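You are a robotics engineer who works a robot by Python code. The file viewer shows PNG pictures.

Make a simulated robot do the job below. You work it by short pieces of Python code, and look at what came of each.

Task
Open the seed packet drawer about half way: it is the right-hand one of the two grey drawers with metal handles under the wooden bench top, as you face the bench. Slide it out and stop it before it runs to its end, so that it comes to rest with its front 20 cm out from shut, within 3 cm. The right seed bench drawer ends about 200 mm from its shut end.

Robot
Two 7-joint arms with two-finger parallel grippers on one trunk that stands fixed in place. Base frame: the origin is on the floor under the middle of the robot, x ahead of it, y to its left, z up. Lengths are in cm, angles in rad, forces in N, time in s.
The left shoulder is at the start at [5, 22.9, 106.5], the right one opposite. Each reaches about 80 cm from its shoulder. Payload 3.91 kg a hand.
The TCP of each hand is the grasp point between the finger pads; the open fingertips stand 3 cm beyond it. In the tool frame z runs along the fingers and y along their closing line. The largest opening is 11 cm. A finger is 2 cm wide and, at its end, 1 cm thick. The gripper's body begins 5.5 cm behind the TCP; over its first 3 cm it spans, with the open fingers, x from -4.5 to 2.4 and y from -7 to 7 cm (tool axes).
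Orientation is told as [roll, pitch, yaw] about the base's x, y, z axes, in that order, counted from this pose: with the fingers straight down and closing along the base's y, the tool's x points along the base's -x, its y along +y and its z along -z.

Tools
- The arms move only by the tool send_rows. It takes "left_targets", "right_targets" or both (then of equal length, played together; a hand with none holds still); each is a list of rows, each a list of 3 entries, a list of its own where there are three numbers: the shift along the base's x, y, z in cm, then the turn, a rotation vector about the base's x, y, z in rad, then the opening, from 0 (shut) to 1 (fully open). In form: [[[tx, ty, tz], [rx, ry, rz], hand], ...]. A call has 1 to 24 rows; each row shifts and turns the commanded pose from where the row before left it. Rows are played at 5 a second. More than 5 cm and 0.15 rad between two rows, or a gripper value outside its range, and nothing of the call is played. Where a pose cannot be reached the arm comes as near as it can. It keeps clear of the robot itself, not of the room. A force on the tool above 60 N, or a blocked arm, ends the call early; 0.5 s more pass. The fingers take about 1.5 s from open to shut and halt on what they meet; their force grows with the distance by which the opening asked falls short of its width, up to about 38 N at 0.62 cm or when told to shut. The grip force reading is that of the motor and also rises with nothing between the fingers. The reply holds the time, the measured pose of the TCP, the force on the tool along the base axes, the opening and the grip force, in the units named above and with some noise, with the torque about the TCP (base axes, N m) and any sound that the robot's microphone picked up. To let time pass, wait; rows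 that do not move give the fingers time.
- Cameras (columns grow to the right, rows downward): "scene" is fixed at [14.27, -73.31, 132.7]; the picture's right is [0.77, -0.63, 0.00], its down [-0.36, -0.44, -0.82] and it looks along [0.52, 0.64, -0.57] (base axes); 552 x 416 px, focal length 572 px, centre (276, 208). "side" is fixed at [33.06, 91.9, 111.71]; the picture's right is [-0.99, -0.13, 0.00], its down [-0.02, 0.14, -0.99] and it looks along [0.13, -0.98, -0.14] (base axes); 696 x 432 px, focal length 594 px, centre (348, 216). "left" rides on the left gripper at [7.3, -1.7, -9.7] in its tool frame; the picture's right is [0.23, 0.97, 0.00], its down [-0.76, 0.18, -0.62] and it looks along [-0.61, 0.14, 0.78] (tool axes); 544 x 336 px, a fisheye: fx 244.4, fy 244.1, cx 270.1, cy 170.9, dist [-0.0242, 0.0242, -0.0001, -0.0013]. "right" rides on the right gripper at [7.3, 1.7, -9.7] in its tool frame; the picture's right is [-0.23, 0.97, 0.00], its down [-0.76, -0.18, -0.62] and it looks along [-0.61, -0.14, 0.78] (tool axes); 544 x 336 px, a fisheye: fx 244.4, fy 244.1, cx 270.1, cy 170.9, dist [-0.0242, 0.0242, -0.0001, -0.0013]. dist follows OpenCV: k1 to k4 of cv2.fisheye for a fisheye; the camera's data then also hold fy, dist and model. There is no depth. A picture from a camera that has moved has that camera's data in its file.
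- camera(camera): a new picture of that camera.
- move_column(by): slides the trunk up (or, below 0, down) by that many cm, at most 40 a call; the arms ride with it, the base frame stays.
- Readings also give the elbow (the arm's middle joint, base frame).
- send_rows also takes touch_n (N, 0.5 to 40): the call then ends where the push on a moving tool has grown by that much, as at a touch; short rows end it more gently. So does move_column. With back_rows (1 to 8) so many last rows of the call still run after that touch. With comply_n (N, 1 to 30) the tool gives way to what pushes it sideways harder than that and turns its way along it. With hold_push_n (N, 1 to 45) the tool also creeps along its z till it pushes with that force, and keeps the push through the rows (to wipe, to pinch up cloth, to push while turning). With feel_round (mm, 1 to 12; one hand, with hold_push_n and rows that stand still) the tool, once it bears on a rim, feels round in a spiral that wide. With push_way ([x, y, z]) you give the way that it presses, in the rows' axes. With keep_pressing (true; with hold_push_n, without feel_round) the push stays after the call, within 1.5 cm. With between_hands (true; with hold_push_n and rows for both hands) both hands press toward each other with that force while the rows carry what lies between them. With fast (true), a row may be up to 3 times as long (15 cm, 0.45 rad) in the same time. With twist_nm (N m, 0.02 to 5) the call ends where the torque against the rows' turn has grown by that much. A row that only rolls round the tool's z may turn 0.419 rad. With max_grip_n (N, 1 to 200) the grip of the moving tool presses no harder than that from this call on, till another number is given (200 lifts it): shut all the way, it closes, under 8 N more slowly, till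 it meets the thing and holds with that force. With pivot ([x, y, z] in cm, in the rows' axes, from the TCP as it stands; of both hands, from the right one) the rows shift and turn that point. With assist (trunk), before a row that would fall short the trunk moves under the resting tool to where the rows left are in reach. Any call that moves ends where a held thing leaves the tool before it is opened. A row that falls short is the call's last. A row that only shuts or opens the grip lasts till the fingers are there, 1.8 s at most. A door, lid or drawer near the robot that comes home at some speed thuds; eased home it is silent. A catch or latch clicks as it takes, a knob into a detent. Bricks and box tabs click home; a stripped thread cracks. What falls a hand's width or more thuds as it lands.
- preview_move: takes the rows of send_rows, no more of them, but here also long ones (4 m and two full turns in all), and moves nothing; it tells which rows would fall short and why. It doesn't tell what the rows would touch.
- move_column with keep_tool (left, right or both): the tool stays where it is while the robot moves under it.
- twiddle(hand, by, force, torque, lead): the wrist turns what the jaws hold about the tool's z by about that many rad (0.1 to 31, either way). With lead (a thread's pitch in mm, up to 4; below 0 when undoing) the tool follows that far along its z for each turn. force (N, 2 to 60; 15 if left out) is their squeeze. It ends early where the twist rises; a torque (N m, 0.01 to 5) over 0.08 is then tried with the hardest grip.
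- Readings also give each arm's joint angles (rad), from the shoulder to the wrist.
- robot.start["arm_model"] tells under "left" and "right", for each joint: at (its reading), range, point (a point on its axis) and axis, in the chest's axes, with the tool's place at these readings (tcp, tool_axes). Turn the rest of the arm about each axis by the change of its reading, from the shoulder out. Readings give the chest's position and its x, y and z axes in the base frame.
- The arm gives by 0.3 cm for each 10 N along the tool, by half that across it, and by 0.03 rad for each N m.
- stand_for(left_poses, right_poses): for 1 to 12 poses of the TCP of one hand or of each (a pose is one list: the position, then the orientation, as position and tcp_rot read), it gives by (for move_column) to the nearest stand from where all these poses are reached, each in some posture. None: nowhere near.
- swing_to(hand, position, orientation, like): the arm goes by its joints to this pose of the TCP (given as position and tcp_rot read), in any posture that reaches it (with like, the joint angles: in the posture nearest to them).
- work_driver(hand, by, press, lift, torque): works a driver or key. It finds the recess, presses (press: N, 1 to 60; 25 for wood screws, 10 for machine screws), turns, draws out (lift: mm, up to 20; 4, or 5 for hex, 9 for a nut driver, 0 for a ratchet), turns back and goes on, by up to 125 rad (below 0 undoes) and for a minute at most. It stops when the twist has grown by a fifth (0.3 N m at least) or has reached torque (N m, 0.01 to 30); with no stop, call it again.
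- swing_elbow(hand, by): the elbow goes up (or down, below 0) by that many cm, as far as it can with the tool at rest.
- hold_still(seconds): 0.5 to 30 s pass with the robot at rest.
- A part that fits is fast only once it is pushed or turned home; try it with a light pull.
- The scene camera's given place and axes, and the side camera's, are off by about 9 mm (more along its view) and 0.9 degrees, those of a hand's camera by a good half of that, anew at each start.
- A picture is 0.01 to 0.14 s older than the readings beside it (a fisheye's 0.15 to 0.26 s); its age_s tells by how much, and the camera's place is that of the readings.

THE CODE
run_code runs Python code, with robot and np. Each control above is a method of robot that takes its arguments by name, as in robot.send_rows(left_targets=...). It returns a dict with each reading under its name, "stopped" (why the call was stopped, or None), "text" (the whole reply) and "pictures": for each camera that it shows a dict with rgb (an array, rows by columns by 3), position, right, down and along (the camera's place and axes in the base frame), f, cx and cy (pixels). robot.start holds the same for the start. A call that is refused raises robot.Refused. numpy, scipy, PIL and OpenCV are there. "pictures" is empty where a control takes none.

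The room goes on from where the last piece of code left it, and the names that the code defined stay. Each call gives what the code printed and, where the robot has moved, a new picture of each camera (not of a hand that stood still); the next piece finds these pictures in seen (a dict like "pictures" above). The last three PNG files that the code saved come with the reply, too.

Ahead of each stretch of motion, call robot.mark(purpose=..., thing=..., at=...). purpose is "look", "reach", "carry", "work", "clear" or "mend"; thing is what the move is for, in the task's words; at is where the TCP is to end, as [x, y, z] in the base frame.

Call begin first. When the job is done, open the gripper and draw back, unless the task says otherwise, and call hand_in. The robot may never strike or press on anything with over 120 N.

Request:
begin()

```text
The code runs in /workdir/runs/start0.
clock: 0.0
left_position: [48.04, -1.43, 103.83]
left_tcp_rot: [0.0, -0.001, 0.002]
left_wrist_force: [0.1, -0.2, -0.9]
left_ft_torque: [0.0, -0.02, -0.02]
left_width: 11.02
left_grasp_force: 0.1
left_joint angles: [1.92, 0.12, -1.552, 1.236, -1.26, 1.738, -1.997]
left_elbow: [34.08, 24.7, 117.1]
right_position: [31.07, -34.66, 97.08]
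right_tcp_rot: [0.001, 0.0, 0.0]
right_wrist_force: [0.2, 0.4, 0.1]
right_ft_torque: [0.01, 0.01, -0.03]
right_width: 11.02
right_grasp_force: 0.1
right_joint angles: [0.028, 1.892, 0.176, 2.243, 1.946, -1.525, 0.688]
right_elbow: [7.01, -52.26, 116.61]
trunk travel left (down, up): [-28.5, 21.8]
chest position: [0.1, 0.03, 106.53]
chest axes: [[1.0, 0.0, 0.0], [0.0, 1.0, 0.0], [0.0, 0.0, 1.0]]
at 0 s; pictures: scene, right, left, side
```

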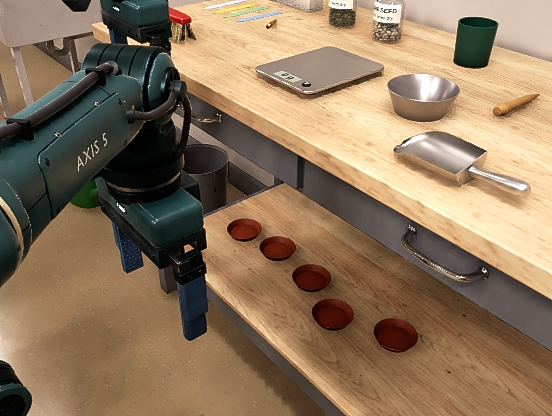

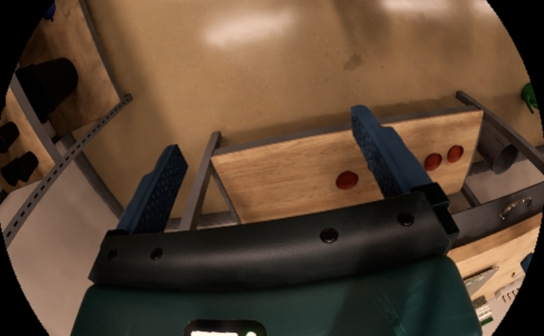

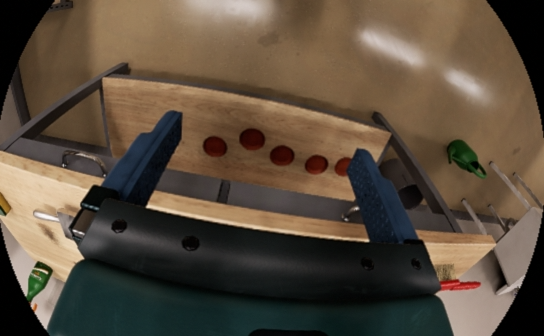

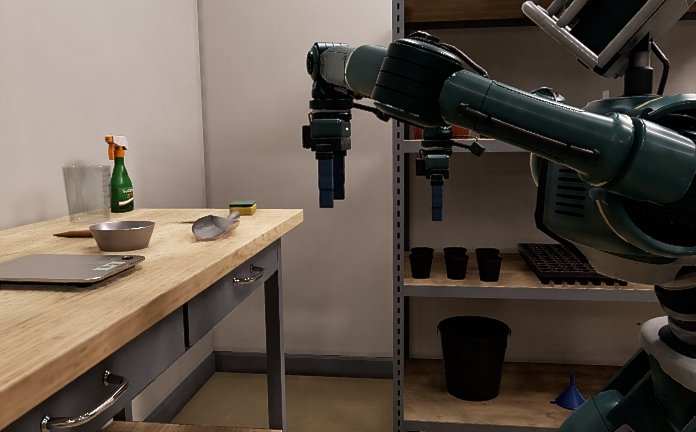

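```python
from PIL import Image
S=robot.start
print(S.keys())
P=S['pictures']
for k,p in P.items():
    print(k,{a:(b if a!='rgb' else b.shape) for a,b in p.items()})
def crop(p,box,s,name):
    im=Image.fromarray(np.asarray(p['rgb']).astype(np.uint8)).crop(box)
    im=im.resize((im.width*s,im.height*s),Image.BICUBIC); im.save(name)
crop(P['scene'],(380,200,520,310),7,'a.png')
crop(P['side'],(170,230,310,350),7,'b.png')
crop(P['left'],(40,130,140,210),9,'c.png')
print(S['arm_model'])
```

```text
dict_keys(['stopped', 'text', 'clock', 'left_position', 'left_tcp_rot', 'left_wrist_force', 'left_ft_torque', 'left_width', 'left_grasp_force', 'left_joint angles', 'left_elbow', 'right_position', 'right_tcp_rot', 'right_wrist_force', 'right_ft_torque', 'right_width', 'right_grasp_force', 'right_joint angles', 'right_elbow', 'trunk travel left (down, up)', 'chest position', 'chest axes', 'pictures', 'arm_model'])
scene {'position': array([ 14.27, -73.31, 132.7 ]), 'right': array([ 0.7744, -0.6328,  0.    ]), 'down': array([-0.3591, -0.4395, -0.8233]), 'along': array([ 0.521 ,  0.6375, -0.5676]), 'f': 571.5, 'cx': 276.0, 'cy': 208.0, 'age_s': 0.099, 'rgb': (416, 552, 3)}
right {'position': array([ 23.64, -32.96, 106.69]), 'right': array([ 0.2284,  0.9735, -0.0012]), 'down': array([ 0.7621, -0.178 ,  0.6224]), 'along': array([ 0.6058, -0.1431, -0.7827]), 'f': 244.4, 'cx': 270.1, 'cy': 170.9, 'fy': 244.1, 'dist': array([-0.0242,  0.0242, -0.0001, -0.0013]), 'model': 'fisheye', 'age_s': 0.174, 'rgb': (336, 544, 3)}
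left {'position': array([ 40.6 ,  -3.13, 113.58]), 'right': array([-2.284e-01,  9.736e-01, -8.000e-04]), 'down': array([0.7609, 0.179 , 0.6237]), 'along': array([ 0.6074,  0.1418, -0.7816]), 'f': 244.4, 'cx': 270.1, 'cy': 170.9, 'fy': 244.1, 'dist': array([-0.0242,  0.0242, -0.0001, -0.0013]), 'model': 'fisheye', 'age_s': 0.222, 'rgb': (336, 544, 3)}
side {'position': array([ 33.06,  91.9 , 111.71]), 'right': array([-0.9917, -0.1283,  0.    ]), 'down': array([-0.0181,  0.1396, -0.99  ]), 'along': array([ 0.127 , -0.9819, -0.1407]), 'f': 593.5, 'cx': 348.0, 'cy': 216.0, 'age_s': 0.075, 'rgb': (432, 696, 3)}
{'left': {'at': [1.91934, 0.11973, -1.55212, 1.23569, -1.26048, 1.73835, -1.99596], 'range': [[-1.15192, 2.96706], [-0.40143, 2.56563], [-2.56563, 2.56563], [0.03491, 2.51327], [-2.86234, 2.86234], [-2.00713, 2.00713], [-3.00197, 3.00197]], 'point': [[5.0, 16.46, 0.0], [5.0, 22.9, 0.0], [13.68, 24.01, 3.15], [34.14, 24.62, 10.63], [39.74, 16.87, 12.83], [48.04, -1.45, 16.23], [48.04, -1.45, 10.73]], 'axis': [[0.0, -1.0, 0.0], [-0.3415, 0.0, 0.9399], [-0.9332, -0.1194, -0.339], [0.3435, -0.0186, -0.939], [-0.4069, 0.8982, -0.1666], [0.9109, 0.4126, -0.0001], [0.0001, -0.0001, 1.0]], 'slides': [False, False, False, False, False, False, False], 'tcp': [48.04, -1.45, -2.77], 'tool_axes': [[-1.0, -0.0003, 0.0001], [-0.0003, 1.0, 0.0001], [-0.0001, 0.0001, -1.0]]}, 'right': {'at': [0.02775, 1.89194, 0.17541, 2.24257, 1.94674, -1.52542, 0.68731], 'range': [[-1.15192, 2.96706], [-0.40143, 2.56563], [-2.56563, 2.56563], [0.03491, 2.51327], [-2.86234, 2.86234], [-2.00713, 2.00713], [-3.00197, 3.00197]], 'point': [[5.0, -16.46, 0.0], [5.0, -22.9, 0.0], [4.92, -31.72, 2.93], [6.69, -52.21, 10.17], [15.31, -47.54, 10.47], [31.06, -34.61, 9.54], [31.06, -34.61, 4.04]], 'axis': [[0.0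, -1.0, 0.0], [-0.9996, 0.0, -0.0278], [-0.0088, -0.9489, 0.3155], [-0.2005, 0.3108, 0.9291], [0.7722, 0.6337, -0.0454], [0.6344, -0.773, 0.0003], [0.0002, -0.0002, -1.0]], 'slides': [False, False, False, False, False, False, False], 'tcp': [31.06, -34.61, -9.46], 'tool_axes': [[-1.0, 0.0001, -0.0002], [0.0001, 1.0, -0.0002], [0.0002, -0.0002, -1.0]]}}
at 0 s; pictures: a.png, b.png, c.png
```

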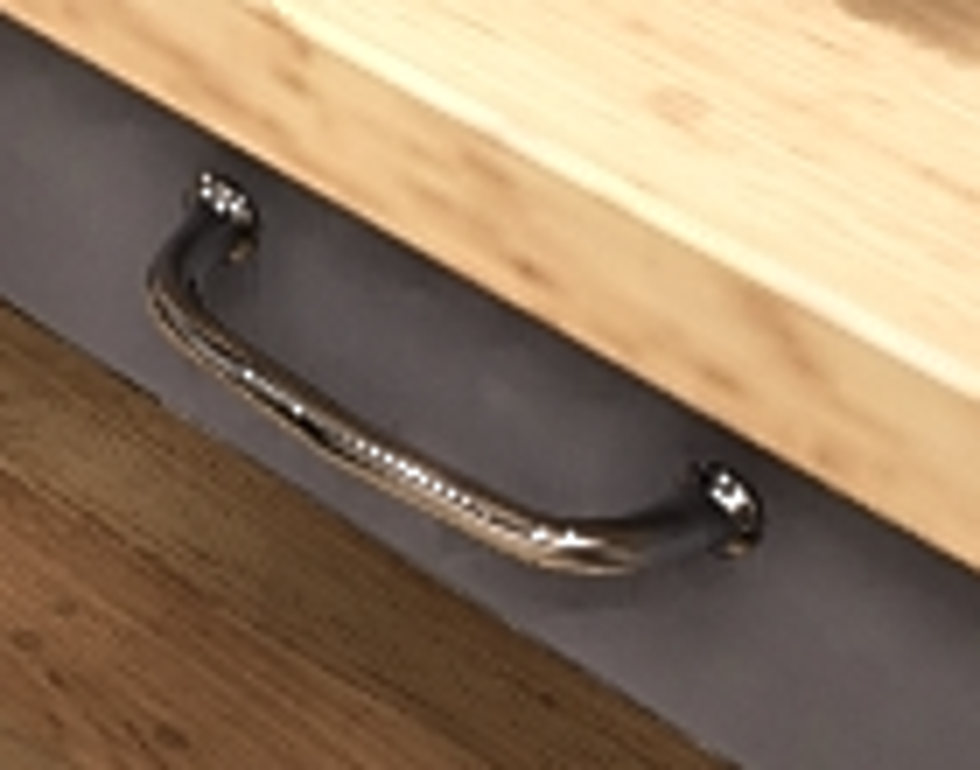

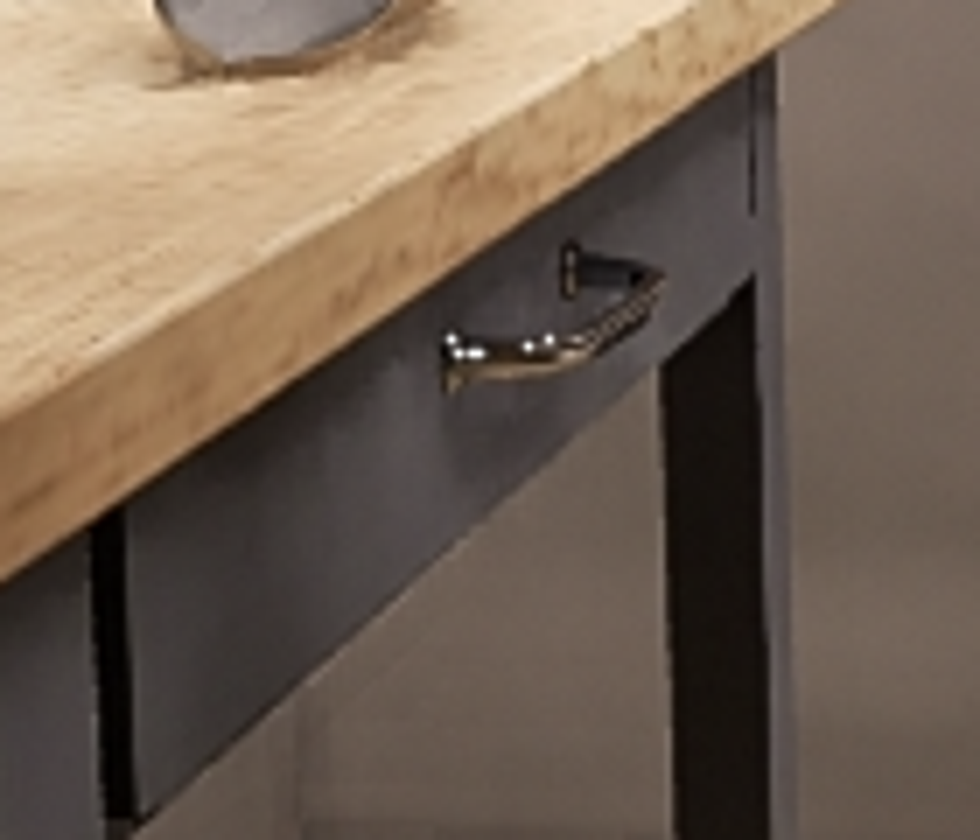

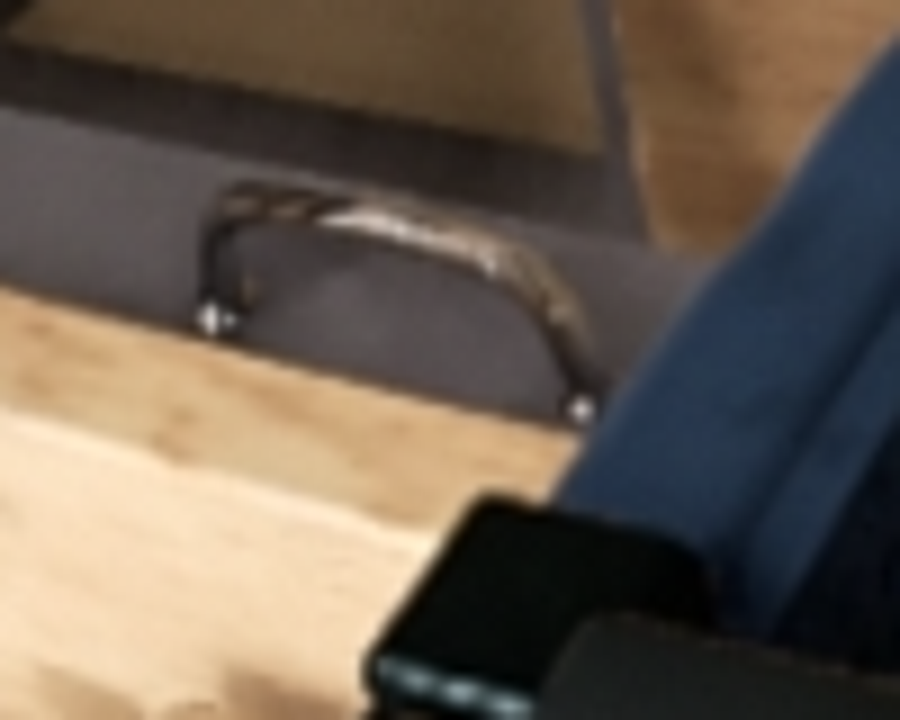

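```python
import cv2
def ray(p,u,v):
    if p.get('model')=='fisheye':
        K=np.array([[p['f'],0,p['cx']],[0,p['fy'],p['cy']],[0,0,1]])
        x,y=cv2.fisheye.undistortPoints(np.array([[[u,v]]],float),K,np.array(p['dist']))[0,0]
    else:
        x,y=(u-p['cx'])/p['f'],(v-p['cy'])/p['f']
    d=np.array(p['along'])+x*np.array(p['right'])+y*np.array(p['down'])
    return np.array(p['position']),d/np.linalg.norm(d)
def proj(p,X):
    d=np.array(X)-p['position']
    c=np.array([d@p['right'],d@p['down'],d@p['along']])
    if p.get('model')=='fisheye':
        r=np.hypot(c[0],c[1]); th=np.arctan2(r,c[2]); k=p['dist']
        t=th*(1+k[0]*th**2+k[1]*th**4+k[2]*th**6+k[3]*th**8)
        return np.array([p['cx']+p['f']*t*c[0]/r,p['cy']+p['fy']*t*c[1]/r])
    return np.array([p['cx']+p['f']*c[0]/c[2],p['cy']+p['f']*c[1]/c[2]])
def tri(rs):
    A=np.zeros((3,3));b=np.zeros(3)
    for o,d in rs:
        M=np.eye(3)-np.outer(d,d);A+=M;b+=M@o
    X=np.linalg.solve(A,b)
    return X.round(2),[round(float(np.linalg.norm(np.cross(X-o,d))),2) for o,d in rs]
def plane(r,ax,val):
    o,d=r; return (o+d*(val-o[ax])/d[ax]).round(2)
sc,sd,lf,rt=P['scene'],P['side'],P['left'],P['right']
A=[ray(sc,412.6,231.1),ray(sd,234.3,281.7),ray(lf,104.4,174)]
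B=[ray(sc,484.3,272.9),ray(sd,251.4,268.6),ray(lf,65,163.9)]
for R in (A,B):
    print(tri(R),tri(R[:2]),tri([R[0],R[2]]))
crop(sc,(0,0,552,416),2,'a.png')
crop(sd,(0,180,340,432),3,'b.png')
crop(sc,(170,90,330,210),6,'c.png')
```

```text
(array([ 75.26, -31.71,  79.37]), [0.3, 0.99, 0.76]) (array([ 74.89, -31.99,  79.24]), [0.6, 0.6]) (array([ 75.95, -31.63,  79.39]), [0.21, 0.21])
(array([ 75.33, -44.32,  79.26]), [0.46, 1.12, 0.86]) (array([ 74.82, -44.77,  79.31]), [0.67, 0.67]) (array([ 76.34, -44.28,  79.  ]), [0.09, 0.09])
at 0 s; pictures: a.png, b.png, c.png
```

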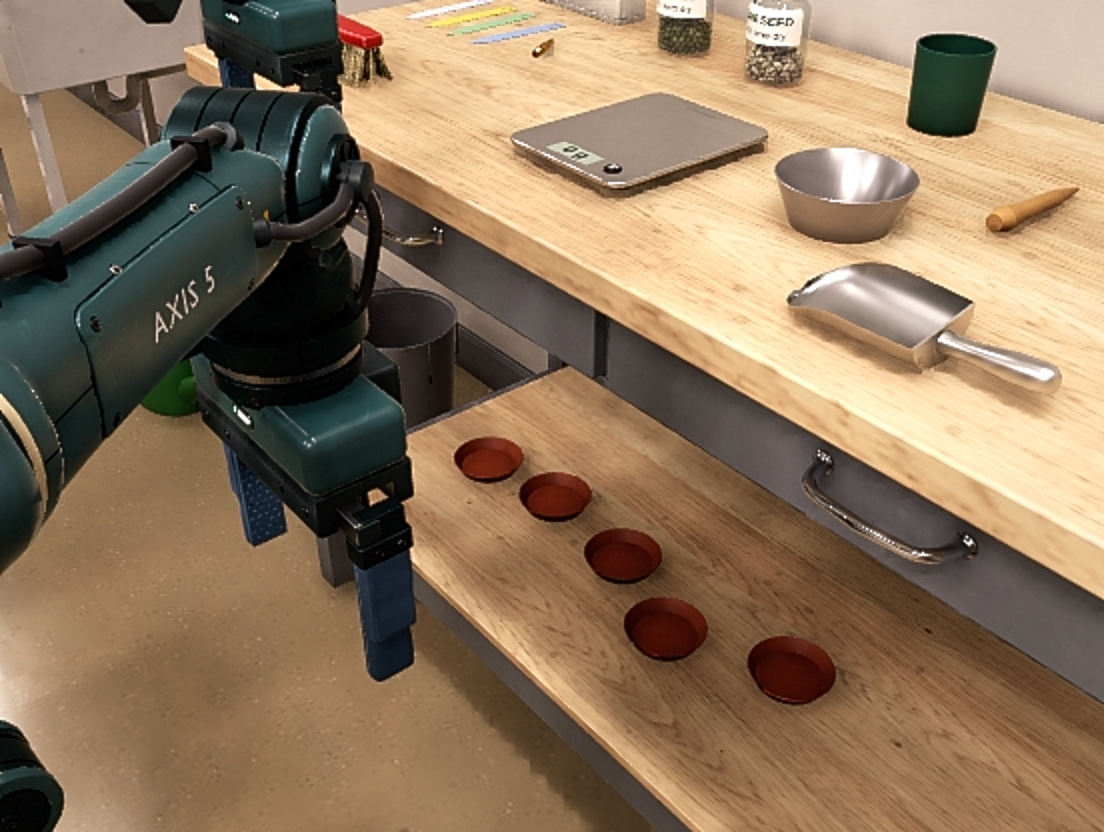

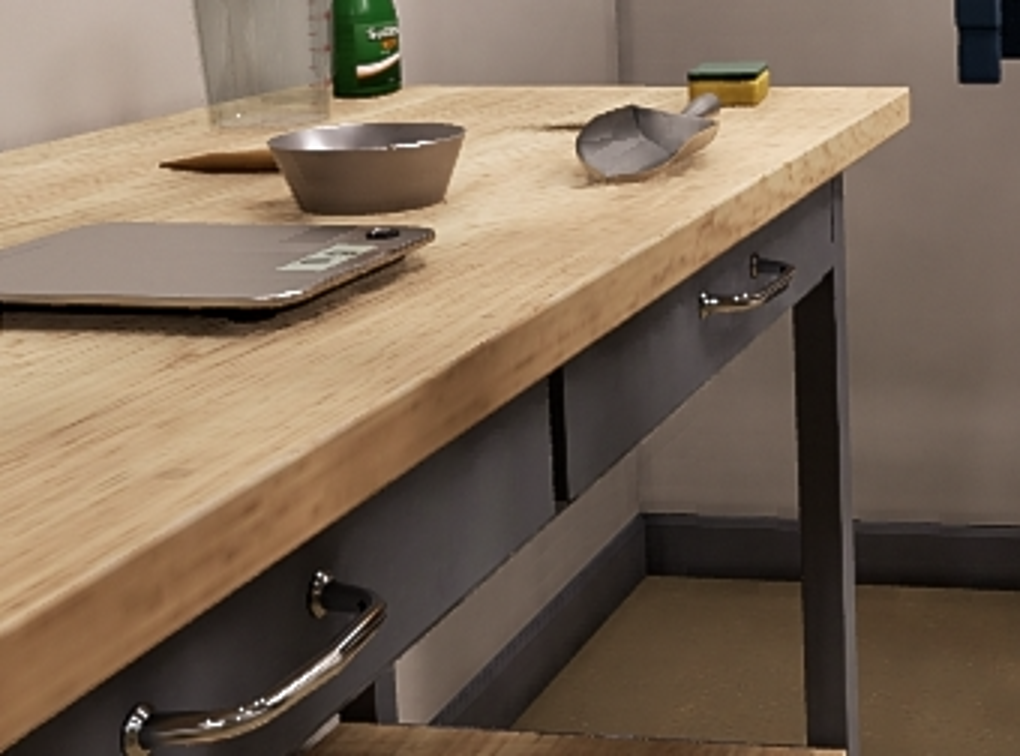

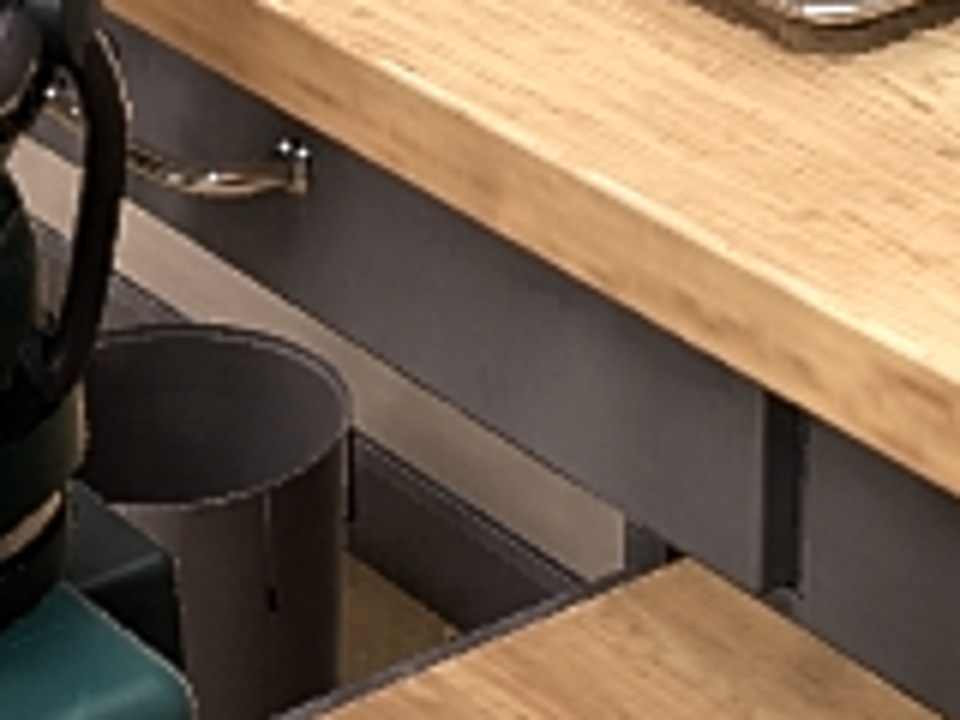

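```python
print('left handle post',tri([ray(sc,218.8,118),ray(sd,106.7,378)]))
print('side posts on z',[plane(ray(sd,*uv),2,78.7) for uv in [(45,423.3),(106.7,378),(234.3,281.7),(251.4,268.6)]])
print('scene posts on z',[plane(ray(sc,*uv),2,79.3) for uv in [(218.8,118),(412.6,231.1),(484.3,272.9)]])
print('bar',[plane(ray(sc,380+u/7,200+v/7),2,79.3) for u,v in [(170,280),(240,375),(320,430),(400,478),(480,520),(570,550),(660,535)]])
# bench top edge
print('top edge corner side', ray(sd,303,209))
for z in (88,89,90,91):
    print(z,[plane(ray(sc,*uv),2,z) for uv in [(380+280/7,200+10/7),(380+979/7,200+410/7),(170+260/6,90),(170+959/6,90+390/6)]],[plane(ray(sd,*uv),2,z) for uv in [(303,209),(0,180+640/3)]])
crop(lf,(0,100,544,300),2,'a.png')
crop(rt,(430,150,544,270),7,'b.png')
```

```text
left handle post (array([75.16, 20.68, 79.06]), [0.23, 0.23])
side posts on z [array([75.6 , 33.03, 78.7 ]), array([75.25, 20.27, 78.7 ]), array([ 74.6 , -32.32,  78.7 ]), array([ 74.5 , -45.18,  78.7 ])]
scene posts on z [array([75.24, 20.58, 79.3 ]), array([ 75.73, -31.68,  79.3 ]), array([ 75.86, -44.48,  79.3 ])]
bar [array([ 72.98, -32.34,  79.3 ]), array([ 71.59, -35.42,  79.3 ]), array([ 71.46, -37.63,  79.3 ]), array([ 71.51, -39.63,  79.3 ]), array([ 71.7 , -41.46,  79.3 ]), array([ 72.35, -43.16,  79.3 ]), array([ 74.12, -44.03,  79.3 ])]
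top edge corner side (array([ 33.06,  91.9 , 111.71]), array([ 0.2018073 , -0.97094027, -0.12864215]))
88 [array([ 71.95, -34.62,  88.  ]), array([ 71.48, -50.38,  88.  ]), array([71.63, 16.36, 88.  ]), array([ 71.34, -17.02,  88.  ])] [array([ 70.26, -87.05,  88.  ]), array([71.25, 44.92, 88.  ])]
89 [array([ 70.66, -35.48,  89.  ]), array([ 70.2 , -50.89,  89.  ]), array([70.35, 14.36, 89.  ]), array([ 70.07, -18.28,  89.  ])] [array([ 68.69, -79.51,  89.  ]), array([69.64, 46.9 , 89.  ])]
90 [array([ 69.37, -36.35,  90.  ]), array([ 68.92, -51.4 ,  90.  ]), array([69.06, 12.35, 90.  ]), array([ 68.79, -19.54,  90.  ])] [array([ 67.12, -71.96,  90.  ]), array([68.03, 48.88, 90.  ])]
91 [array([ 68.08, -37.22,  91.  ]), array([ 67.64, -51.92,  91.  ]), array([67.78, 10.34, 91.  ]), array([ 67.51, -20.8 ,  91.  ])] [array([ 65.55, -64.41,  91.  ]), array([66.42, 50.86, 91.  ])]
at 0 s; pictures: a.png, b.png
```

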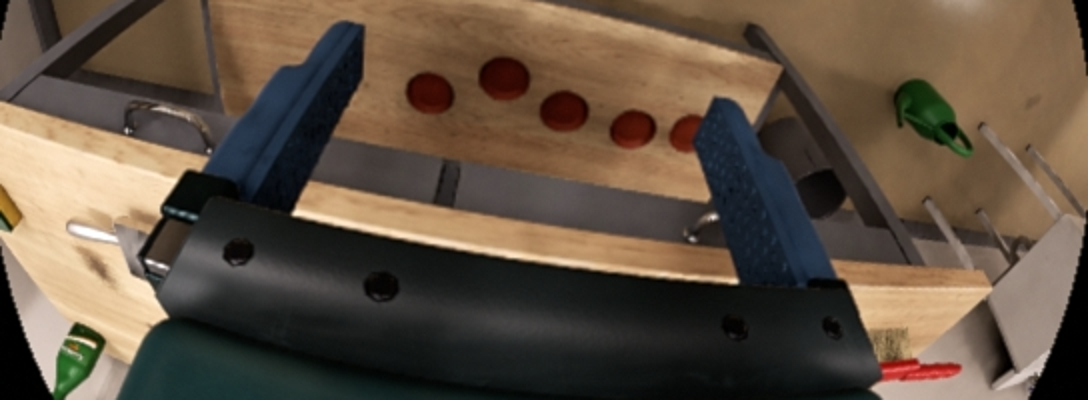

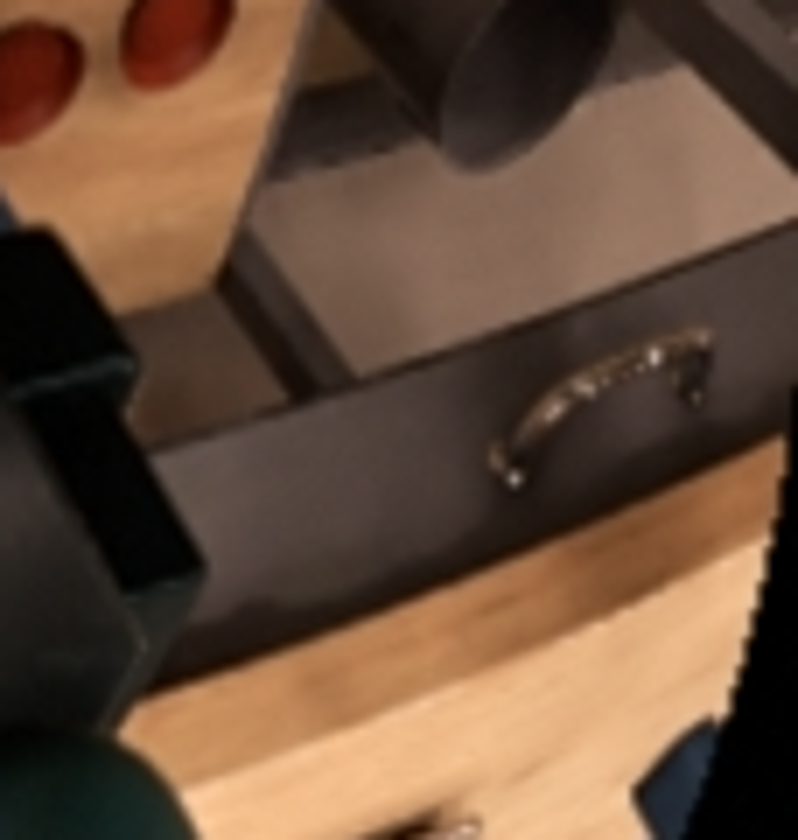

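```python
from scipy.spatial.transform import Rotation as Rot
R0=np.array([[-1,0,0],[0,1,0],[0,0,-1.]]).T
p0=np.array(S['right_position'])
for s in (1,-1):
    z=np.array([1,0,0.]);y=np.array([0,0,s*1.]);x=np.cross(y,z)
    Rg=np.stack([x,y,z],1)
    d=Rot.from_matrix(Rg@R0.T)
    print(s,d.as_rotvec(),d.as_euler('xyz'))
    rows=[[list(np.array([60,-38,79.3])-p0),list(d.as_rotvec()),0.4],[[11,0,0],[0,0,0],0.4],[[-20,0,0],[0,0,0],0.4],[[-10,0,0],[0,0,0],0.4]]
    r=robot.preview_move(right_targets=rows)
    print(r['text']); print({k:v for k,v in r.items() if k not in('text','pictures')})
```

```text
1 [ 1.20919958 -1.20919958 -1.20919958] [ 1.57079633  0.         -1.57079633]
every row is in reach
{'stopped': None, 'every row is in reach': ''}
-1 [-1.20919958 -1.20919958  1.20919958] [-1.57079633  0.          1.57079633]
right hand would fall short: row 1, 2, 3, 4 (row 1: joint 1, 2 at its end (1 is at the shoulder); short by 5.8 cm and 0.349 rad; another posture of the arm reaches the last pose; with assist the robot looks for a place from which the rows are in reach)
{'stopped': None, 'right hand would fall short': 'row 1, 2, 3, 4 (row 1: joint 1, 2 at its end (1 is at the shoulder); short by 5.8 cm and 0.349 rad; another posture of the arm reaches the last pose; with assist the robot looks for a place from which the rows are in reach)'}
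at 0 s; pictures: scene, side
```

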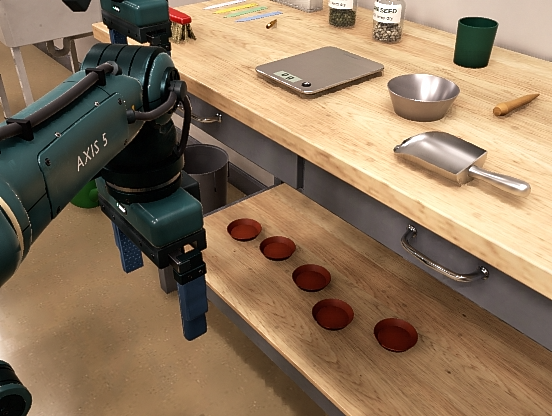

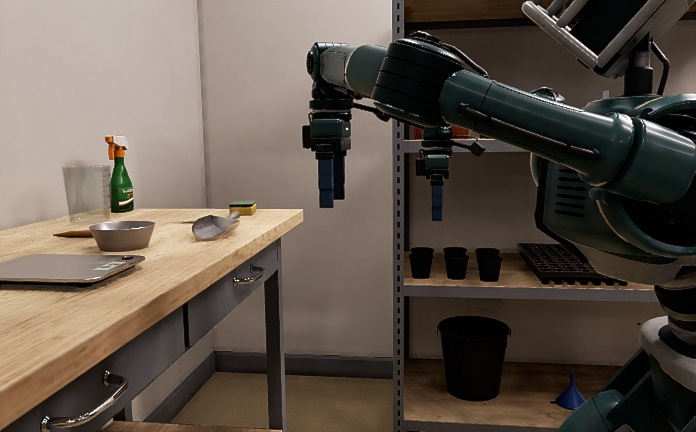

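```python
def ease(n,ramp=3):
    w=np.array([min(1,(i+1)/(ramp+1),(n-i)/(ramp+1)) for i in range(n)]);return w/w.sum()
rv=np.array([1.20919958,-1.20919958,-1.20919958])
goal=np.array([62,-38,79.3])
w=ease(19)
c=np.cumsum(w)
rows=[[list((goal-p0)*a),list(rv*a),float(1-0.6*b)] for a,b in zip(w,c)]
print(robot.preview_move(right_targets=rows)['text'])
robot.mark(purpose='reach',thing='handle of the seed packet drawer',at=list(map(float,goal)))
r=robot.send_rows(right_targets=rows)
print(r['text'])
```

```text
every row is in reach
clock: 4.2
left_position: [48.04, -1.43, 103.83]
left_tcp_rot: [0.0, -0.001, 0.002]
left_wrist_force: [-0.1, -0.2, 0.2]
left_ft_torque: [0.0, -0.03, -0.01]
left_width: 11.02
left_grasp_force: 0.0
left_joint angles: [1.92, 0.119, -1.552, 1.236, -1.26, 1.738, -1.997]
left_elbow: [34.08, 24.7, 117.1]
right_position: [62.16, -37.89, 79.39]
right_tcp_rot: [1.569, 0.002, -1.572]
right_wrist_force: [-0.3, 0.4, -0.4]
right_ft_torque: [0.01, 0.03, 0.0]
right_width: 4.43
right_grasp_force: 0.1
right_joint angles: [0.223, 0.478, -0.089, 1.407, 0.41, -0.038, 1.648]
right_elbow: [13.17, -36.88, 80.02]
right joints allow a turn about the tool's z of: [3.142, -6.283]
trunk travel left (down, up): [-28.5, 21.8]
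chest position: [0.11, 0.02, 106.49]
chest axes: [[1.0, 0.0, -0.0001], [0.0, 1.0, 0.0001], [0.0001, -0.0001, 1.0]]
at 4 s; pictures: scene, right, side
```

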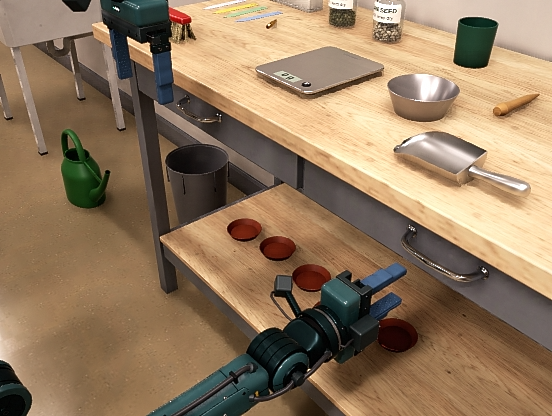

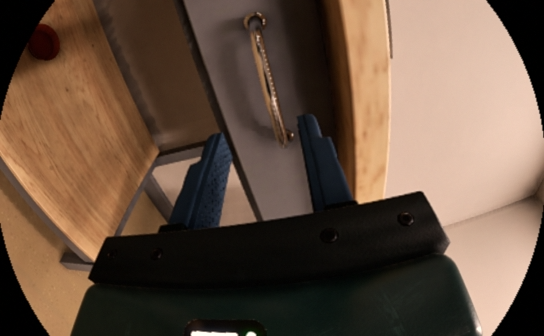

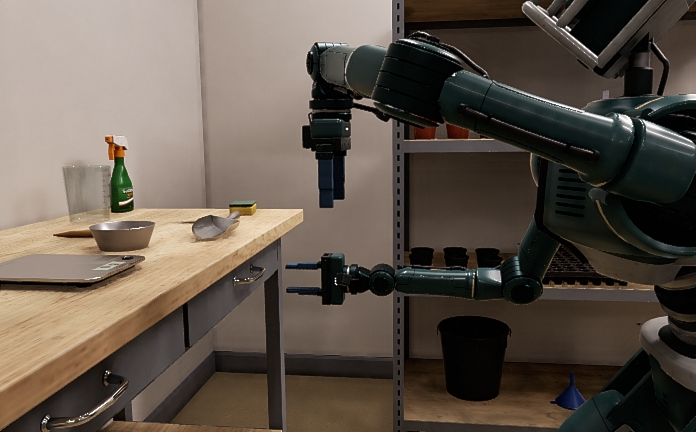

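```python
from PIL import ImageDraw
V1=dict(seen)
def ov(p,box,s,name,pts):
    im=Image.fromarray(np.asarray(p['rgb']).astype(np.uint8)).crop(box)
    im=im.resize((im.width*s,im.height*s),Image.BICUBIC);d=ImageDraw.Draw(im)
    for X in pts:
        u,v=proj(p,X);u=(u-box[0])*s;v=(v-box[1])*s
        d.ellipse([u-3,v-3,u+3,v+3],outline=(0,255,0))
    im.save(name)
t=np.array(r['right_position'])
pts=[[75.5,-31.7,79.3],[75.5,-44.4,79.3],[71.3,-38,79.3]]+[t+[3,a,b] for a in(-1,1) for b in(-2.21,2.21)]
ov(seen['right'],(180,0,380,190),5,'a.png',pts)
ov(seen['scene'],(350,210,510,330),6,'b.png',pts)
ov(seen['side'],(220,240,350,320),8,'c.png',pts)
```

```text
at 4 s; pictures: a.png, b.png, c.png
```

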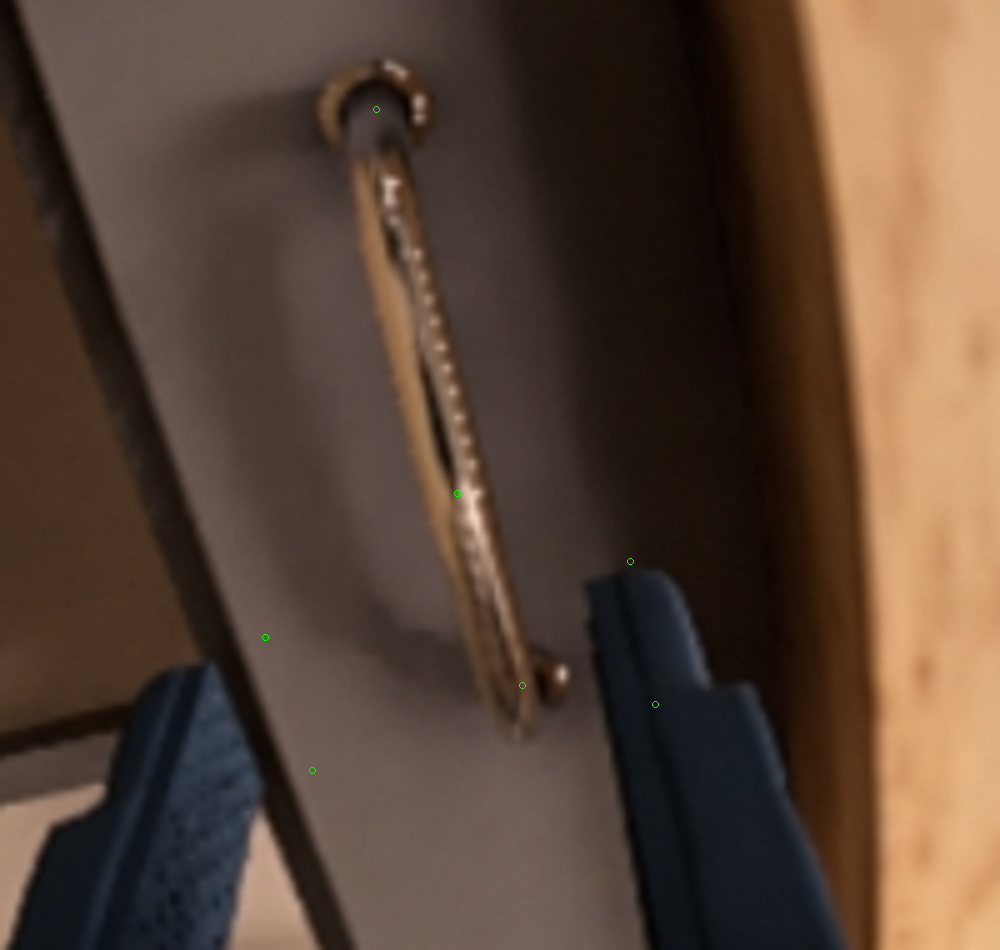

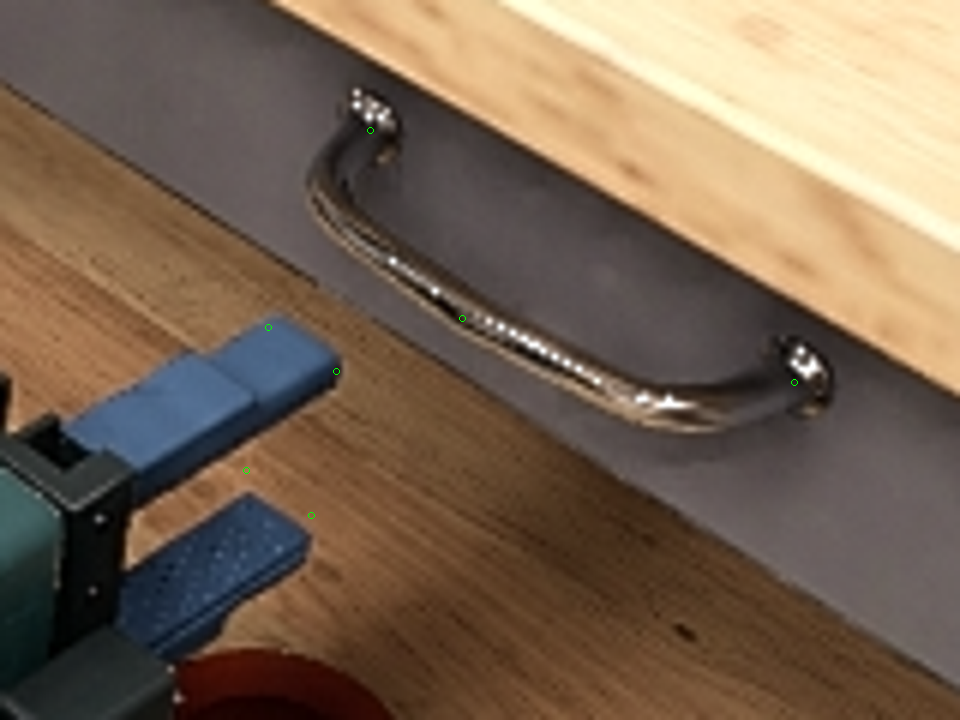

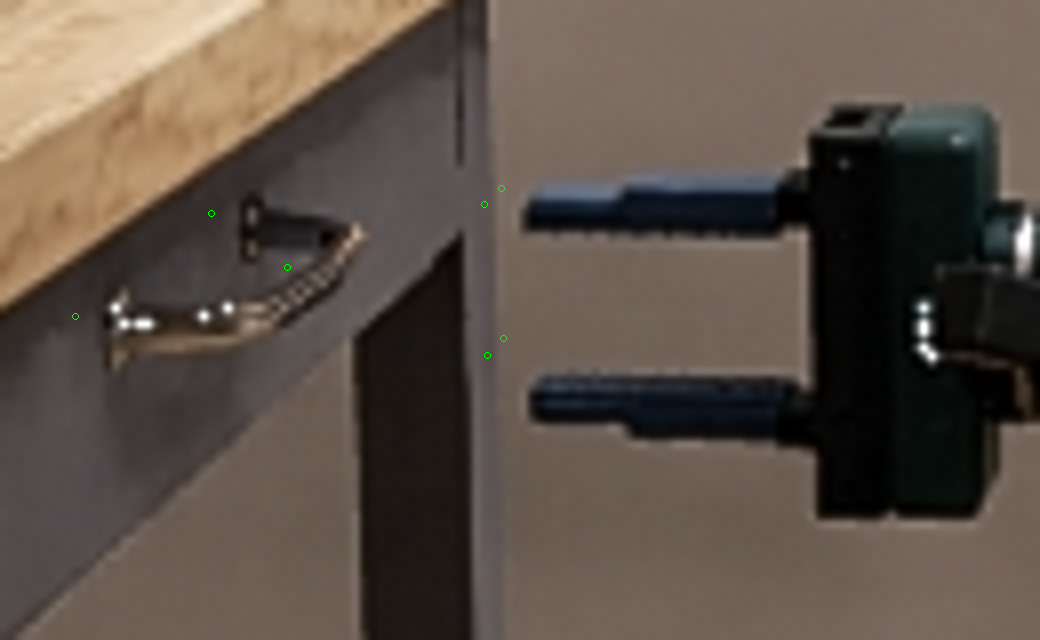

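```python
g2=np.array([71.0,-38,79.8])
robot.mark(purpose='reach',thing='handle of the seed packet drawer',at=list(map(float,g2)))
w=ease(7,2)
dz=np.array([.15,.2,.15,0,0,0,0])
rows=[[[float(9*a),0,float(b)],[0,0,0],0.4] for a,b in zip(w,dz)]+[[[0,0,0],[0,0,0],0.0]]
r=robot.send_rows(right_targets=rows)
def show(r): print(r['stopped'],'\n'.join(l for l in r['text'].split('\n') if not l.startswith(('left','chest','trunk'))))
show(r)
```

```text
None clock: 6.9
right_position: [71.05, -37.89, 79.97]
right_tcp_rot: [1.569, 0.002, -1.57]
right_wrist_force: [-0.2, 1.2, 0.2]
right_ft_torque: [0.0, -0.01, -0.03]
right_width: 1.11
right_grasp_force: 37.7
right_joint angles: [0.606, 0.475, -0.361, 0.946, 0.469, 0.101, 1.691]
right_elbow: [22.29, -36.21, 84.84]
right joints allow a turn about the tool's z of: [1.92, -6.109]
at 7 s; pictures: scene, right, side
```

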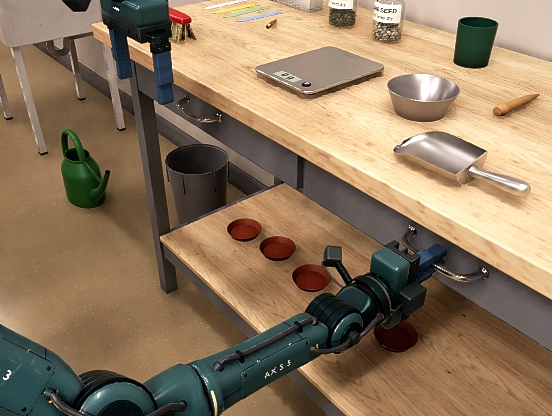

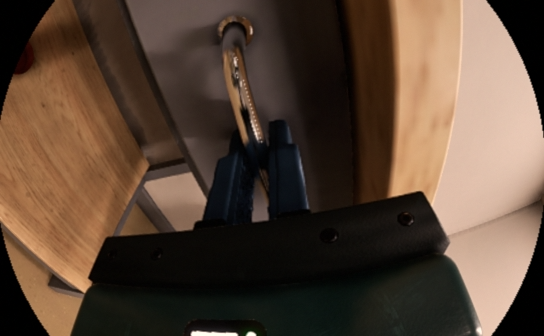

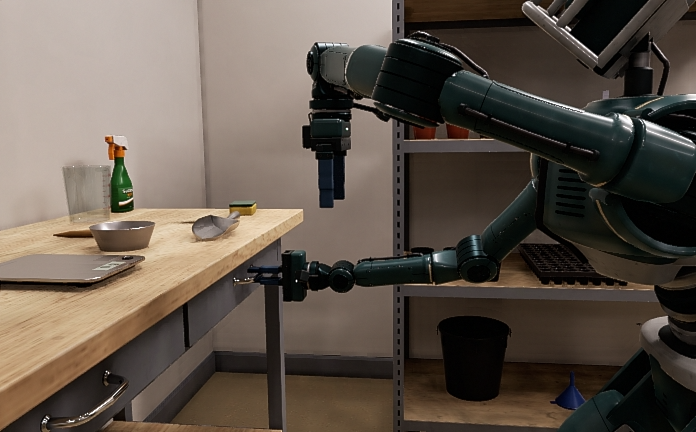

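```python
V2=dict(seen); pg=np.array(r['right_position'])
robot.mark(purpose='work',thing='seed packet drawer',at=list(map(float,pg+[-20,0,0])))
rows=[[[float(-20*a),0,0],[0,0,0],0.0] for a in ease(18,4)]
r=robot.send_rows(right_targets=rows,comply_n=10)
show(r); print(np.array(r['right_position'])-pg)
```

```text
None clock: 11.0
right_position: [51.14, -38.0, 79.77]
right_tcp_rot: [1.565, 0.0, -1.572]
right_wrist_force: [5.0, 1.2, 0.2]
right_ft_torque: [-0.02, -0.01, 0.06]
right_width: 1.11
right_grasp_force: 38.0
right_joint angles: [-0.176, 0.466, 0.122, 1.81, 0.454, -0.096, 1.599]
right_elbow: [1.94, -36.99, 79.17]
right joints allow a turn about the tool's z of: [2.618, -6.283]
[-19.91  -0.11  -0.2 ]
at 11 s; pictures: scene, right, side
```

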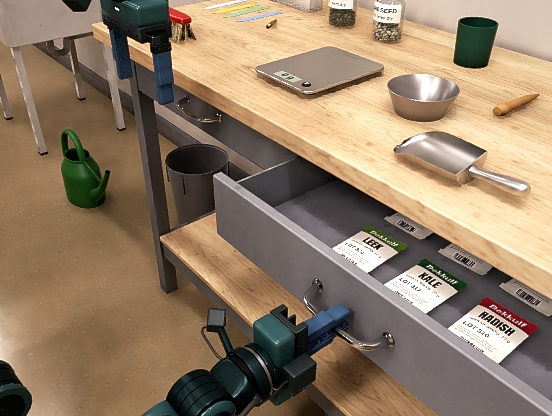

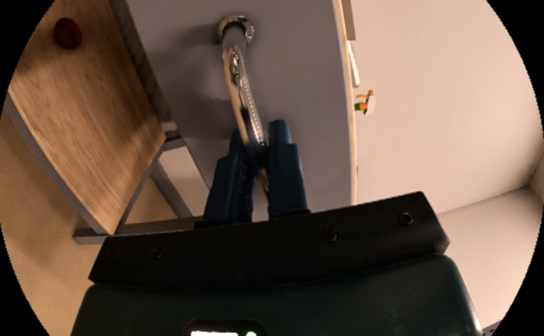

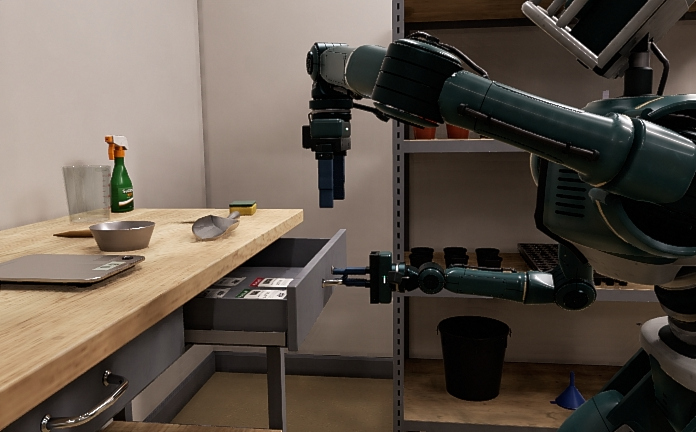

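```python
V3=dict(seen); pe=np.array(r['right_position'])
rows=[[[0,0,0],[0,0,0],0.4]]+[[[float(-10*a),0,0],[0,0,0],0.4] for a in ease(7,2)]
pv=robot.preview_move(right_targets=rows);print(pv['text'])
if 'every row' in pv['text']:
    robot.mark(purpose='clear',thing='seed packet drawer',at=list(map(float,pe+[-10,0,0])))
    r=robot.send_rows(right_targets=rows); show(r)
```

```text
every row is in reach
None clock: 14.3
right_position: [41.11, -38.02, 79.86]
right_tcp_rot: [1.567, 0.002, -1.572]
right_wrist_force: [-0.4, 0.4, -0.5]
right_ft_torque: [0.02, 0.03, -0.02]
right_width: 4.4
right_grasp_force: 0.0
right_joint angles: [-0.555, 0.452, 0.26, 2.054, 0.49, 0.007, 1.599]
right_elbow: [-8.02, -36.95, 82.01]
right joints allow a turn about the tool's z of: [2.269, -6.283]
at 14 s; pictures: scene, right, side
```

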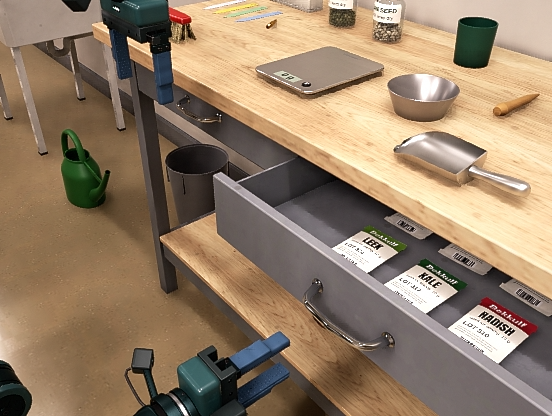

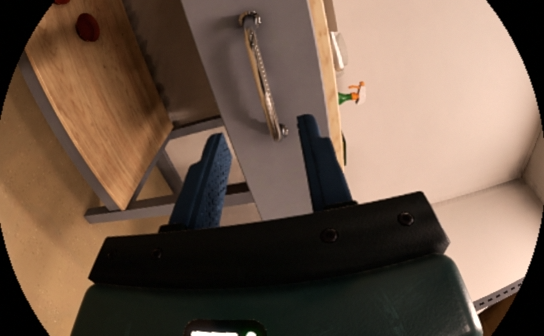

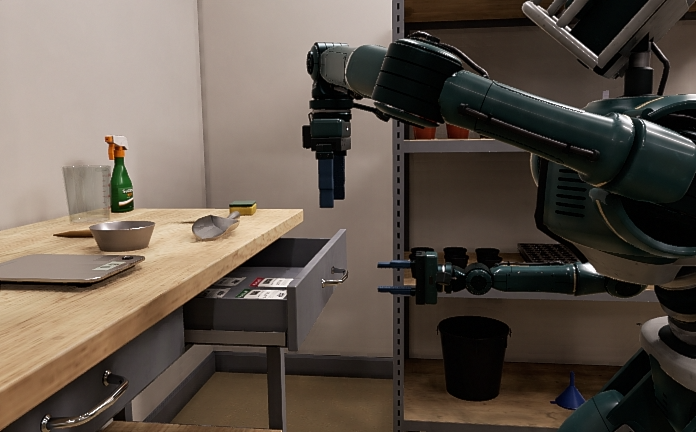

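```python
a=[plane(ray(sc,*uv),2,79.3)+[-20,0,0] for uv in [(412.6,231.1),(484.3,272.9)]]
b=[plane(ray(sd,*uv),2,78.8)+[-20,0,0] for uv in [(234.3,281.7),(251.4,268.6)]]
ov(seen['scene'],(280,260,420,370),6,'a.png',a)
ov(seen['side'],(290,240,380,310),9,'b.png',b)
print([plane(ray(sc,*uv),2,79.3) for uv in [(318,286),(388.5,340)]],a)
```

```text
[array([ 55.81, -31.61,  79.3 ]), array([ 55.88, -44.32,  79.3 ])] [array([ 55.73, -31.68,  79.3 ]), array([ 55.86, -44.48,  79.3 ])]
at 14 s; pictures: a.png, b.png
```

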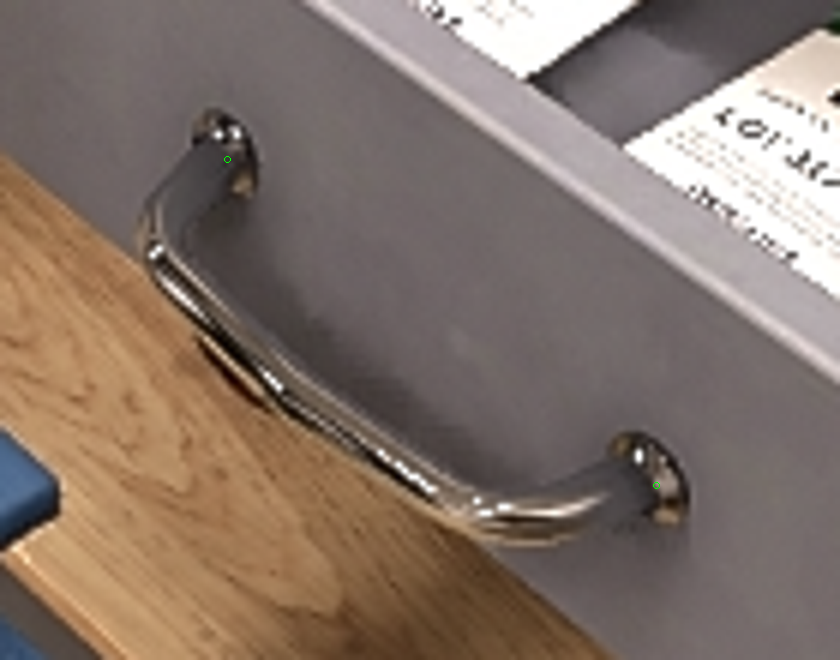

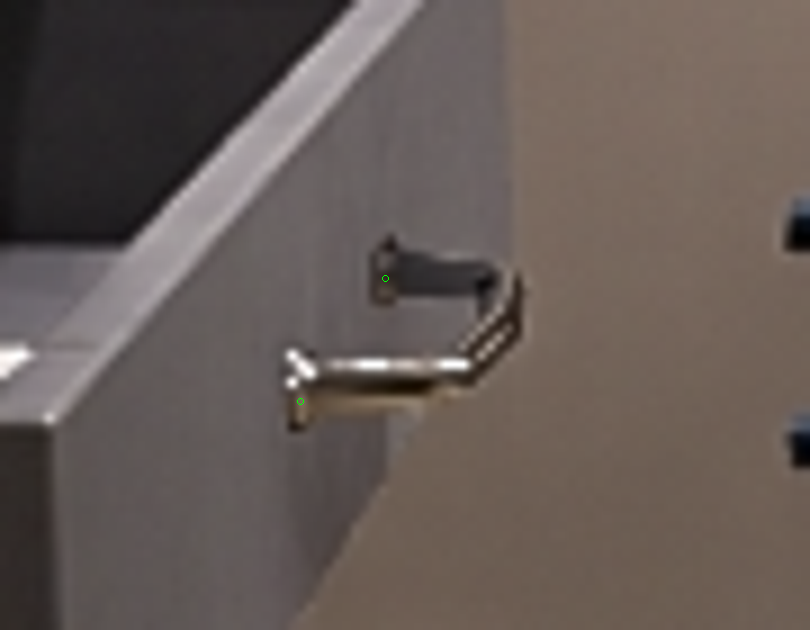

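Request:
hand_in()

```text
Handed in.
```

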